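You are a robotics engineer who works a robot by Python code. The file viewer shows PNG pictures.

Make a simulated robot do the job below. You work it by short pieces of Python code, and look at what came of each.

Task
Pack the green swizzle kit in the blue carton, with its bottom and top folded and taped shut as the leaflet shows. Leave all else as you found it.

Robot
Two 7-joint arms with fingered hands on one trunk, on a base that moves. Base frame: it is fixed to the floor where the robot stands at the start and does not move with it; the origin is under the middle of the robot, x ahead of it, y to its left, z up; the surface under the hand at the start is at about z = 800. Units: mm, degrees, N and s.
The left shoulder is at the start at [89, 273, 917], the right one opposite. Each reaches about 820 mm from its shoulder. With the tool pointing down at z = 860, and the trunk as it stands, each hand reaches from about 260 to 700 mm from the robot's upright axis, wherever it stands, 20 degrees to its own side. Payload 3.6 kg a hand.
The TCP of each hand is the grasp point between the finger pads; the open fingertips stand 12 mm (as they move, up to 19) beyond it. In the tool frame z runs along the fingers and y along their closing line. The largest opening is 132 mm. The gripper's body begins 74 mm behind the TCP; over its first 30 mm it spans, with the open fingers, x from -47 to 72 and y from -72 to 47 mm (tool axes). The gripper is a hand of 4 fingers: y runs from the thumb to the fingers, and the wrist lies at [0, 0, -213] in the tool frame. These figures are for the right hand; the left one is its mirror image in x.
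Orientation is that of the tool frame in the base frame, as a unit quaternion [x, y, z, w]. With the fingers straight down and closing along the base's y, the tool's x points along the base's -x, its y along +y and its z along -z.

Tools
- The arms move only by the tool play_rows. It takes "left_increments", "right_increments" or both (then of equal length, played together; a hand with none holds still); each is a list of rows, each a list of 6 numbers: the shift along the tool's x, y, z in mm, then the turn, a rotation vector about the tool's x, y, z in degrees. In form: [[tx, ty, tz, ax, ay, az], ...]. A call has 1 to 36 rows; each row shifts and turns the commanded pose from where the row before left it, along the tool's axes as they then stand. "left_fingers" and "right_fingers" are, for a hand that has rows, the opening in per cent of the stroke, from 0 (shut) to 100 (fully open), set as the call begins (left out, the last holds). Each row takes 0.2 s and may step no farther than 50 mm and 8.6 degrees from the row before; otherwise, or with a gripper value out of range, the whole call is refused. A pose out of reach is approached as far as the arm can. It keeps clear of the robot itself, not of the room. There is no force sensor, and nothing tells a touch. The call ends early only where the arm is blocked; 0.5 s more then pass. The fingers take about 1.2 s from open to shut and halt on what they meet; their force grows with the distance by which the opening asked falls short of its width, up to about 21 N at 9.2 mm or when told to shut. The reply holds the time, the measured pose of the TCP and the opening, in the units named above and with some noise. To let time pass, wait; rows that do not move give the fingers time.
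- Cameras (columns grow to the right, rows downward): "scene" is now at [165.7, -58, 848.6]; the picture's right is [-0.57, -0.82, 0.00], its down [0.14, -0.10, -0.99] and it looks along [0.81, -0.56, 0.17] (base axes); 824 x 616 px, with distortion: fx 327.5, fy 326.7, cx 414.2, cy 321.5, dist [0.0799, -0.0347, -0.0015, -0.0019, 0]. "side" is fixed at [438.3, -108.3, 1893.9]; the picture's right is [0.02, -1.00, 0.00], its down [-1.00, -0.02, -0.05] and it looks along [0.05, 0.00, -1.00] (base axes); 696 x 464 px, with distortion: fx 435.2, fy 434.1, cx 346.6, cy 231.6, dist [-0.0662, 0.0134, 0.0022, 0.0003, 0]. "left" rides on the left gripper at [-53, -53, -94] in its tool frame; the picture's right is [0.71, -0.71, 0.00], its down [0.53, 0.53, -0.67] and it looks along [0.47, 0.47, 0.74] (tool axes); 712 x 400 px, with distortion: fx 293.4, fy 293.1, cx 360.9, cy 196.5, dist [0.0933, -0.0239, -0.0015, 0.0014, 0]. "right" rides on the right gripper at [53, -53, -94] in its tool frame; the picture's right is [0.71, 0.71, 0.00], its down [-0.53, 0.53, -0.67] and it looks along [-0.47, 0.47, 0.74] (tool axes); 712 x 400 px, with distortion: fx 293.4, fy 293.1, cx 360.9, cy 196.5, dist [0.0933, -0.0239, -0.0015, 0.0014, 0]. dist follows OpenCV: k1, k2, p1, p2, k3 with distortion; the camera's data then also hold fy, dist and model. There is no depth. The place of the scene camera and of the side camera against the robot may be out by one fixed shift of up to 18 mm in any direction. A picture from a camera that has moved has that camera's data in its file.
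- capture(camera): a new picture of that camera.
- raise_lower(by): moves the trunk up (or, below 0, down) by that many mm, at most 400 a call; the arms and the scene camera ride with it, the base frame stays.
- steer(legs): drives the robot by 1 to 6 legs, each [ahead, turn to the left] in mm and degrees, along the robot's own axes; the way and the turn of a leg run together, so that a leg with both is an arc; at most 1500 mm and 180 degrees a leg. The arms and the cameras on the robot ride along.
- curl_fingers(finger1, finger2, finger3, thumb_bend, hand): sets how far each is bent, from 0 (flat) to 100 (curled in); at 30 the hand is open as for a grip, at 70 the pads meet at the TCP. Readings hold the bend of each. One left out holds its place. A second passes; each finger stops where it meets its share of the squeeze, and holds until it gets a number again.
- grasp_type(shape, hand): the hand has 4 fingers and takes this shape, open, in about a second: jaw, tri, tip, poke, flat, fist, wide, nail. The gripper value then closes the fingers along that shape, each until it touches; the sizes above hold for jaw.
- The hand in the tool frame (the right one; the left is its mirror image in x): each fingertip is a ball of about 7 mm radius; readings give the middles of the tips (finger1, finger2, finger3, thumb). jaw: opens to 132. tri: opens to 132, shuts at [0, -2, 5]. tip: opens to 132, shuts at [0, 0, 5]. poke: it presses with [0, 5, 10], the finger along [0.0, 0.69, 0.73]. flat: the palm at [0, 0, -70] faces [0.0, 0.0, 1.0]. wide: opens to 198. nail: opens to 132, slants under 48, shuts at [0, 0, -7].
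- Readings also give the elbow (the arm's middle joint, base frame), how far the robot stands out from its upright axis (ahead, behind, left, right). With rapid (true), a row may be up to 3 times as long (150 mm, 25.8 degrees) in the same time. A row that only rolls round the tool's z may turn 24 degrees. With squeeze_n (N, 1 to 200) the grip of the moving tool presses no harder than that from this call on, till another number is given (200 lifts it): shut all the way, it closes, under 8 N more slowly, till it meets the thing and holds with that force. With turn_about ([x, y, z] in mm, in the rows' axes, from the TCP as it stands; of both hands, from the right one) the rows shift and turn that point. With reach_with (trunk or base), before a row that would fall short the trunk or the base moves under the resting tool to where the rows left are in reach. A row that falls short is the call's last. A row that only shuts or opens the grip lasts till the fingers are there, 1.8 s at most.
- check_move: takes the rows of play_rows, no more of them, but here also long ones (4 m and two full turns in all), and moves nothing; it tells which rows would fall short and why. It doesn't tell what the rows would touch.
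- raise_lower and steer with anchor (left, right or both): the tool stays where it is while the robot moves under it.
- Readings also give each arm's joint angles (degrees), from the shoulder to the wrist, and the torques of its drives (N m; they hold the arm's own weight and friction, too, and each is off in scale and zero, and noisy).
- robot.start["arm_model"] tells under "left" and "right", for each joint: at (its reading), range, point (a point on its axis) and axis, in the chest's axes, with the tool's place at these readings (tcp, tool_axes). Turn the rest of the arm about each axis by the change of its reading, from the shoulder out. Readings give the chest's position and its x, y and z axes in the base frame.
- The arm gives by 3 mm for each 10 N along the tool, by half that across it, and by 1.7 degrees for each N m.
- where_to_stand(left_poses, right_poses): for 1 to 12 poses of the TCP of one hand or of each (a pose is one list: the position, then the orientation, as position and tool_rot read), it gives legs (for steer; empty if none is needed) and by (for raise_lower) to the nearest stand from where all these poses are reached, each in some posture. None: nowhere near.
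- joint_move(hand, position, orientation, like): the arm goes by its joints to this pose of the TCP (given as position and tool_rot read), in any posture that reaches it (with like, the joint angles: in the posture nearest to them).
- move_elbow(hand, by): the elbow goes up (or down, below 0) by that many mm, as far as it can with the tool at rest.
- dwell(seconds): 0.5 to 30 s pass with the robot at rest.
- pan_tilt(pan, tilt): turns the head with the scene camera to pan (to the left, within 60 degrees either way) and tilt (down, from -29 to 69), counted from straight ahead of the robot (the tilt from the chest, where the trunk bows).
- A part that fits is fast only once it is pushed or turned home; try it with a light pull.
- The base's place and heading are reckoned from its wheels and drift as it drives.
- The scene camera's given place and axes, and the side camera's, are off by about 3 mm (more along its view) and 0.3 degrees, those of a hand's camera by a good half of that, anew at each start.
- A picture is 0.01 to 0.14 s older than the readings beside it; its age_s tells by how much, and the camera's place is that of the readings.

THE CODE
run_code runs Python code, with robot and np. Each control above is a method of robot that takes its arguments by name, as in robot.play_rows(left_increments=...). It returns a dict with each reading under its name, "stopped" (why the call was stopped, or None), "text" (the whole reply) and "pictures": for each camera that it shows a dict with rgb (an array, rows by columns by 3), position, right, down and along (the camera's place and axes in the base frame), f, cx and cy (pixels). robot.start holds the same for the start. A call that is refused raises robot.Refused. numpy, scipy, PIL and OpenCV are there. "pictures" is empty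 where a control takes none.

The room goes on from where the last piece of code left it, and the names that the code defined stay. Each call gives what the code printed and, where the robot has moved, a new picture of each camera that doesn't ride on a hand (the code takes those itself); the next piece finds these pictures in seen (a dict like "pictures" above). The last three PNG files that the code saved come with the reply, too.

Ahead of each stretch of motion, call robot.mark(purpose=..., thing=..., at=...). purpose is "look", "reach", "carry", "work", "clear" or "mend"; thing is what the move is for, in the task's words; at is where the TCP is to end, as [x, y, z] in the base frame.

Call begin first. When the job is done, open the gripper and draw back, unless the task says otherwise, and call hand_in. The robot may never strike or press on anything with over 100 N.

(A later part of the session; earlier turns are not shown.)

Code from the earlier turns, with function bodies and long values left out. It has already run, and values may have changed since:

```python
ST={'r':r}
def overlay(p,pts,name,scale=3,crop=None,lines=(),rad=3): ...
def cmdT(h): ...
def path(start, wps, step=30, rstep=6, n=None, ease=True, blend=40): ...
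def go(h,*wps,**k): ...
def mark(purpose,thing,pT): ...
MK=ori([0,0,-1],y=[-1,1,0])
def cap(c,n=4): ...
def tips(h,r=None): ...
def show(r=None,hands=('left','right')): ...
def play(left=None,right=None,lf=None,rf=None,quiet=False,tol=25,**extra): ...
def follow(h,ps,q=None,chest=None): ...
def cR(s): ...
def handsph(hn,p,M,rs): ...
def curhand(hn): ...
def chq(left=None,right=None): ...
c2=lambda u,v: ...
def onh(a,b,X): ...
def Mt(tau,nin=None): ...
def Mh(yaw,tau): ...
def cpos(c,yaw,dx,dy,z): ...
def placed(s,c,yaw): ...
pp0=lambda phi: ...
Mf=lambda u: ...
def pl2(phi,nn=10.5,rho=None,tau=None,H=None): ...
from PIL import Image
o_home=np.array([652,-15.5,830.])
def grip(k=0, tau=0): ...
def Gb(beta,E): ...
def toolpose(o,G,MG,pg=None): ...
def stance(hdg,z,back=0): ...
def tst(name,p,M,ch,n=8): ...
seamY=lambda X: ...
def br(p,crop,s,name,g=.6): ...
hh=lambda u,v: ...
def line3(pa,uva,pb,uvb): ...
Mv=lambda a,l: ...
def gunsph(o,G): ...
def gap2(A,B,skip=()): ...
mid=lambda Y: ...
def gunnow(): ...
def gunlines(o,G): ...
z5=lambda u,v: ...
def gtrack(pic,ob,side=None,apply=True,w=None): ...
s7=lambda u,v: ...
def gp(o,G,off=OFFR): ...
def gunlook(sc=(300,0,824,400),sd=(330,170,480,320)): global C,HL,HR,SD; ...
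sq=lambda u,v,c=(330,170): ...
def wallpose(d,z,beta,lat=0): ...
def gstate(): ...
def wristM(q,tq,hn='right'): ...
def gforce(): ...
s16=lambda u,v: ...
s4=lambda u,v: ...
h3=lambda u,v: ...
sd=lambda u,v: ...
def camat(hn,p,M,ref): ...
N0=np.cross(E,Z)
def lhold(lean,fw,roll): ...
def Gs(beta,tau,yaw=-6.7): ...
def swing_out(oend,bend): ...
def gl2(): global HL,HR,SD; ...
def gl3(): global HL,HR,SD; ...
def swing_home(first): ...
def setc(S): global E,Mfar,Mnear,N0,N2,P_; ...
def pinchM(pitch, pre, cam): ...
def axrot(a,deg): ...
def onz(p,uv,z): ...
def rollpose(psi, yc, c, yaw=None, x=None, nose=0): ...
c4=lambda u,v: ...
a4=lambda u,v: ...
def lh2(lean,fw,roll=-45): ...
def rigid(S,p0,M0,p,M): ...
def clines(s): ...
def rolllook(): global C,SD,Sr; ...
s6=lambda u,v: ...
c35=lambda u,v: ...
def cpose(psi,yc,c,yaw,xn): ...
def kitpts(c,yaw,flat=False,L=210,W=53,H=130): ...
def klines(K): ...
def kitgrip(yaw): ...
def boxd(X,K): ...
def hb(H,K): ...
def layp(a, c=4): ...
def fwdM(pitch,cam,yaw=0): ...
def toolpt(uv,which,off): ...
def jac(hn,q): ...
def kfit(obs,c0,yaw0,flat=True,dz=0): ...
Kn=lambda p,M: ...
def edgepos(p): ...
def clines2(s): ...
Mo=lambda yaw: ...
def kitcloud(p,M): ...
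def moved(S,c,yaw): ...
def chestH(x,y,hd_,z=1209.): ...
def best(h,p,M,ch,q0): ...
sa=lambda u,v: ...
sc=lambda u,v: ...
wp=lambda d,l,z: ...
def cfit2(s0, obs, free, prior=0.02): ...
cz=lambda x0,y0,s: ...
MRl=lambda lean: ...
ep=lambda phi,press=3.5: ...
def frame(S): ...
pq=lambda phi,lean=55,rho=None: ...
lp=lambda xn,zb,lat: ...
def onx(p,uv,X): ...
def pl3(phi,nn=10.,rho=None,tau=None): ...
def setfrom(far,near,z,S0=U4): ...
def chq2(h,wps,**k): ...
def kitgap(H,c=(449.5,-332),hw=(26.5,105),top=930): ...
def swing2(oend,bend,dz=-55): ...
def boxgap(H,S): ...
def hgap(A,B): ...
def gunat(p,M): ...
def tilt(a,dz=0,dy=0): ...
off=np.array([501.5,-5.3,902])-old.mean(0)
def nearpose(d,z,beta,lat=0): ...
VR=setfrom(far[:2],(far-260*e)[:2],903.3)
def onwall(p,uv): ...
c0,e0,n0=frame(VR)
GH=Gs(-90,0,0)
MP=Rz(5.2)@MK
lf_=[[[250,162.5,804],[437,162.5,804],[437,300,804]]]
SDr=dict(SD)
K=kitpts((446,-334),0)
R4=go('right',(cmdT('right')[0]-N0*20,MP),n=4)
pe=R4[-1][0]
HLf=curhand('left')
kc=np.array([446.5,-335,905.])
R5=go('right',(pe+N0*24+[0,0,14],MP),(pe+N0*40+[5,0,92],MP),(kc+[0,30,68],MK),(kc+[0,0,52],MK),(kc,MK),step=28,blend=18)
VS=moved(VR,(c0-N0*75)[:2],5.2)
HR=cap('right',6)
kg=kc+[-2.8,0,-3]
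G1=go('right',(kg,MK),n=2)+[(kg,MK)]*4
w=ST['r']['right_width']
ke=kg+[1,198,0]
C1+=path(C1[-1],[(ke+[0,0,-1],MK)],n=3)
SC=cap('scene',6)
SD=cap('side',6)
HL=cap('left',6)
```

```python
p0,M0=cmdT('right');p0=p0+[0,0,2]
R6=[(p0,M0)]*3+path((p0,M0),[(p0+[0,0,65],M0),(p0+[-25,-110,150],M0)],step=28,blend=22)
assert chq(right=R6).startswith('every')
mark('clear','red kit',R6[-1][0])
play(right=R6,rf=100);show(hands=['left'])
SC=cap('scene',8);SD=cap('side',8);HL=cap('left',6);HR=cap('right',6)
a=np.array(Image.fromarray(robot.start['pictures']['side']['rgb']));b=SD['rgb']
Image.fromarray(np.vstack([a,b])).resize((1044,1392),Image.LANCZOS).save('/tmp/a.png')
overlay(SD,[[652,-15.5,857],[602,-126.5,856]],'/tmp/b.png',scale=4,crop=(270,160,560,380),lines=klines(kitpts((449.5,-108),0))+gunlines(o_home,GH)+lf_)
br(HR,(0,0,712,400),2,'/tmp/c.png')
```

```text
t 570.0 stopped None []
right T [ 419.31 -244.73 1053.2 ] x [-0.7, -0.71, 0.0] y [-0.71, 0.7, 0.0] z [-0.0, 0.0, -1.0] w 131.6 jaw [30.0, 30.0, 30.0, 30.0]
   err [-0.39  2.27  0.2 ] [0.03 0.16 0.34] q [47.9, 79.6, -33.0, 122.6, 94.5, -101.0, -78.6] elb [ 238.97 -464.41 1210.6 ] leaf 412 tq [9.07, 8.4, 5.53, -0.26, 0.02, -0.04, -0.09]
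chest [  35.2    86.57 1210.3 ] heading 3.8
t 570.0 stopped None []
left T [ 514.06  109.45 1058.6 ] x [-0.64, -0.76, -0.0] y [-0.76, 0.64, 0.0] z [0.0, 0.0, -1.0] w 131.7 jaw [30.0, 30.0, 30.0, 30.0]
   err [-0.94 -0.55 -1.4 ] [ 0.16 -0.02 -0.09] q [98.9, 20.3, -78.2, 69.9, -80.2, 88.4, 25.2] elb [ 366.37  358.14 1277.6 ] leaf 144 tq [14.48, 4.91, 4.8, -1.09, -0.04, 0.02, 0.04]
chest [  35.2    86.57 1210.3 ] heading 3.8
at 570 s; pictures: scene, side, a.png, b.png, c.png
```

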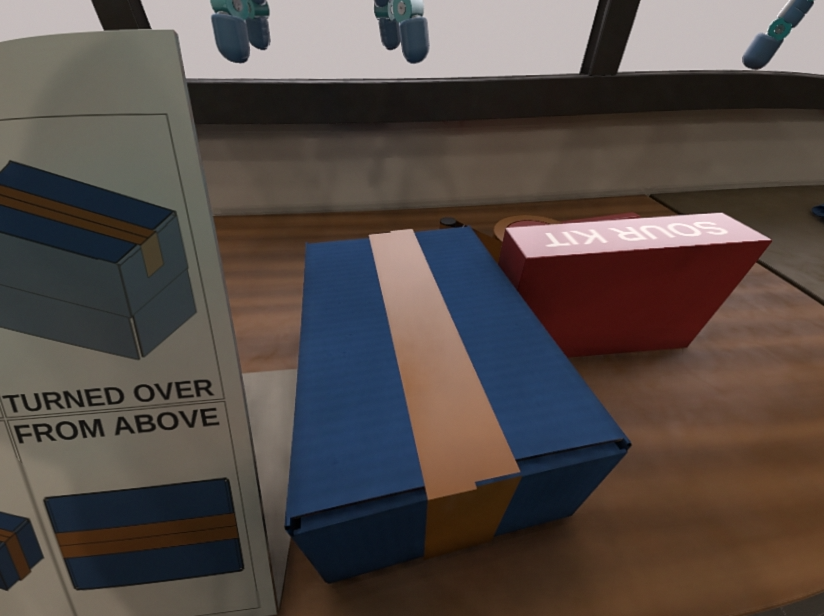

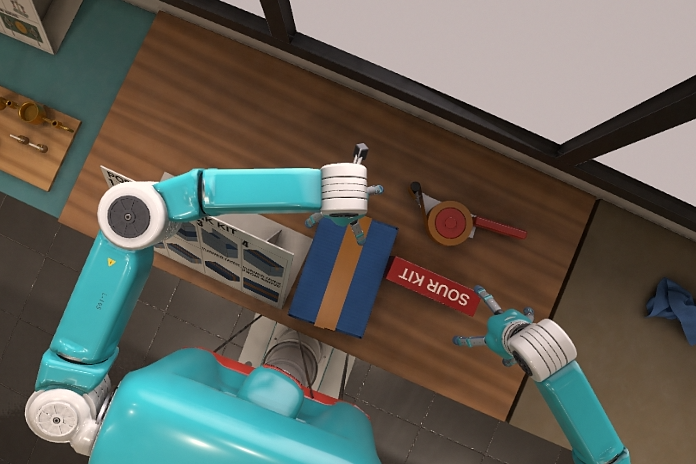

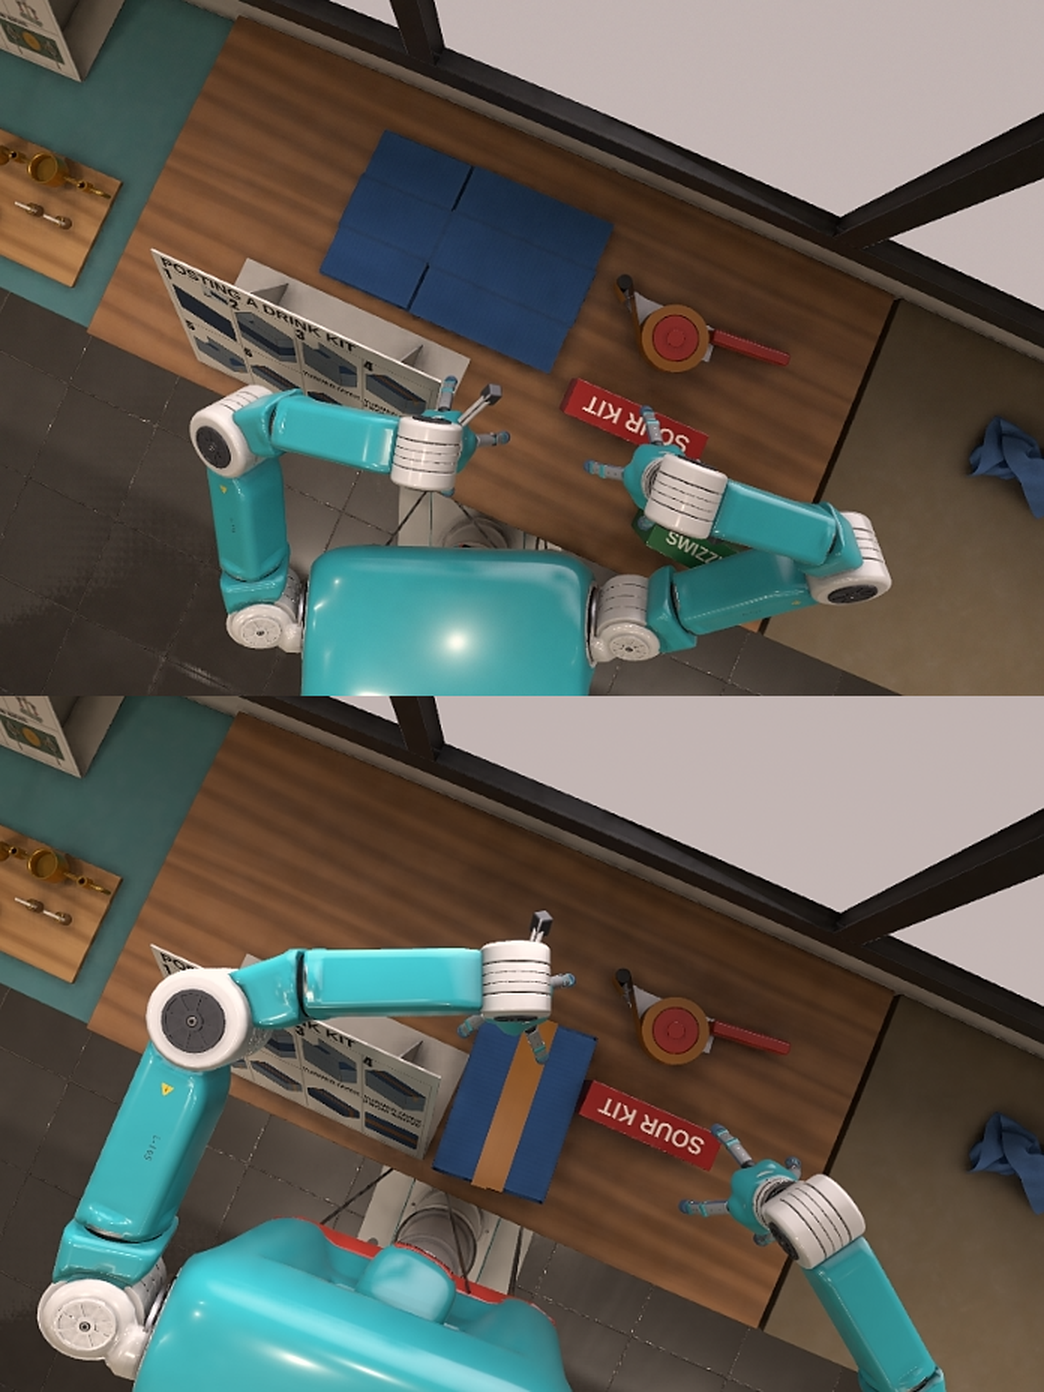

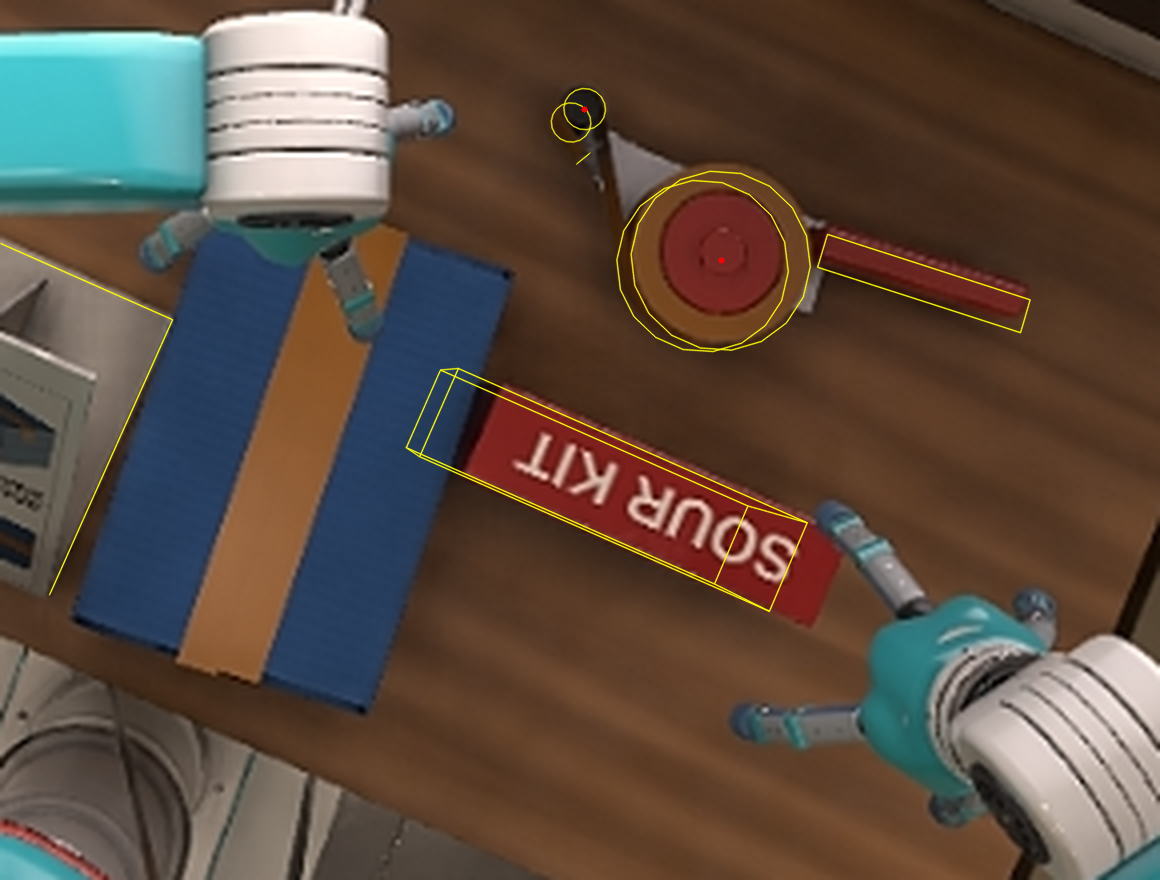

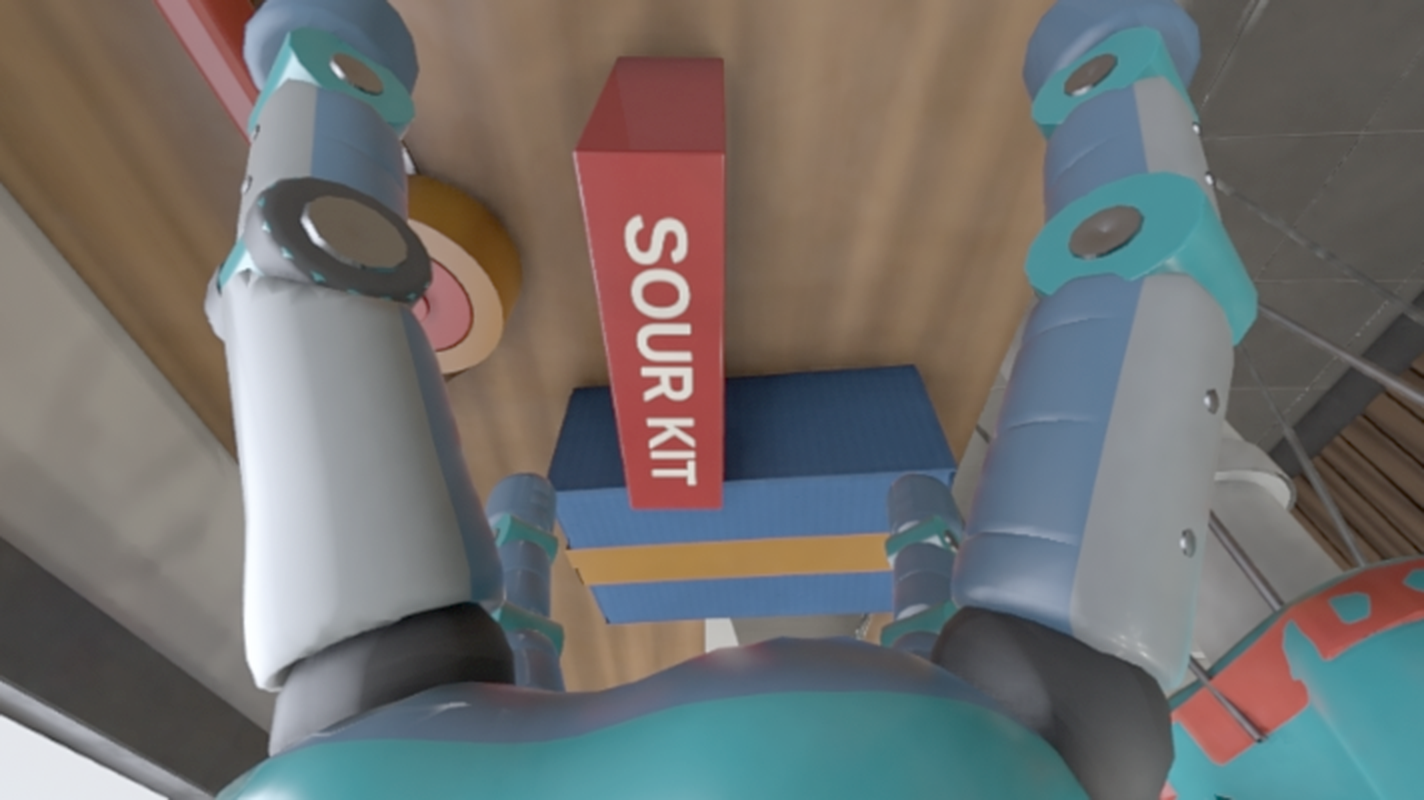

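Request:
hand_in()

```text
Handed in.
```

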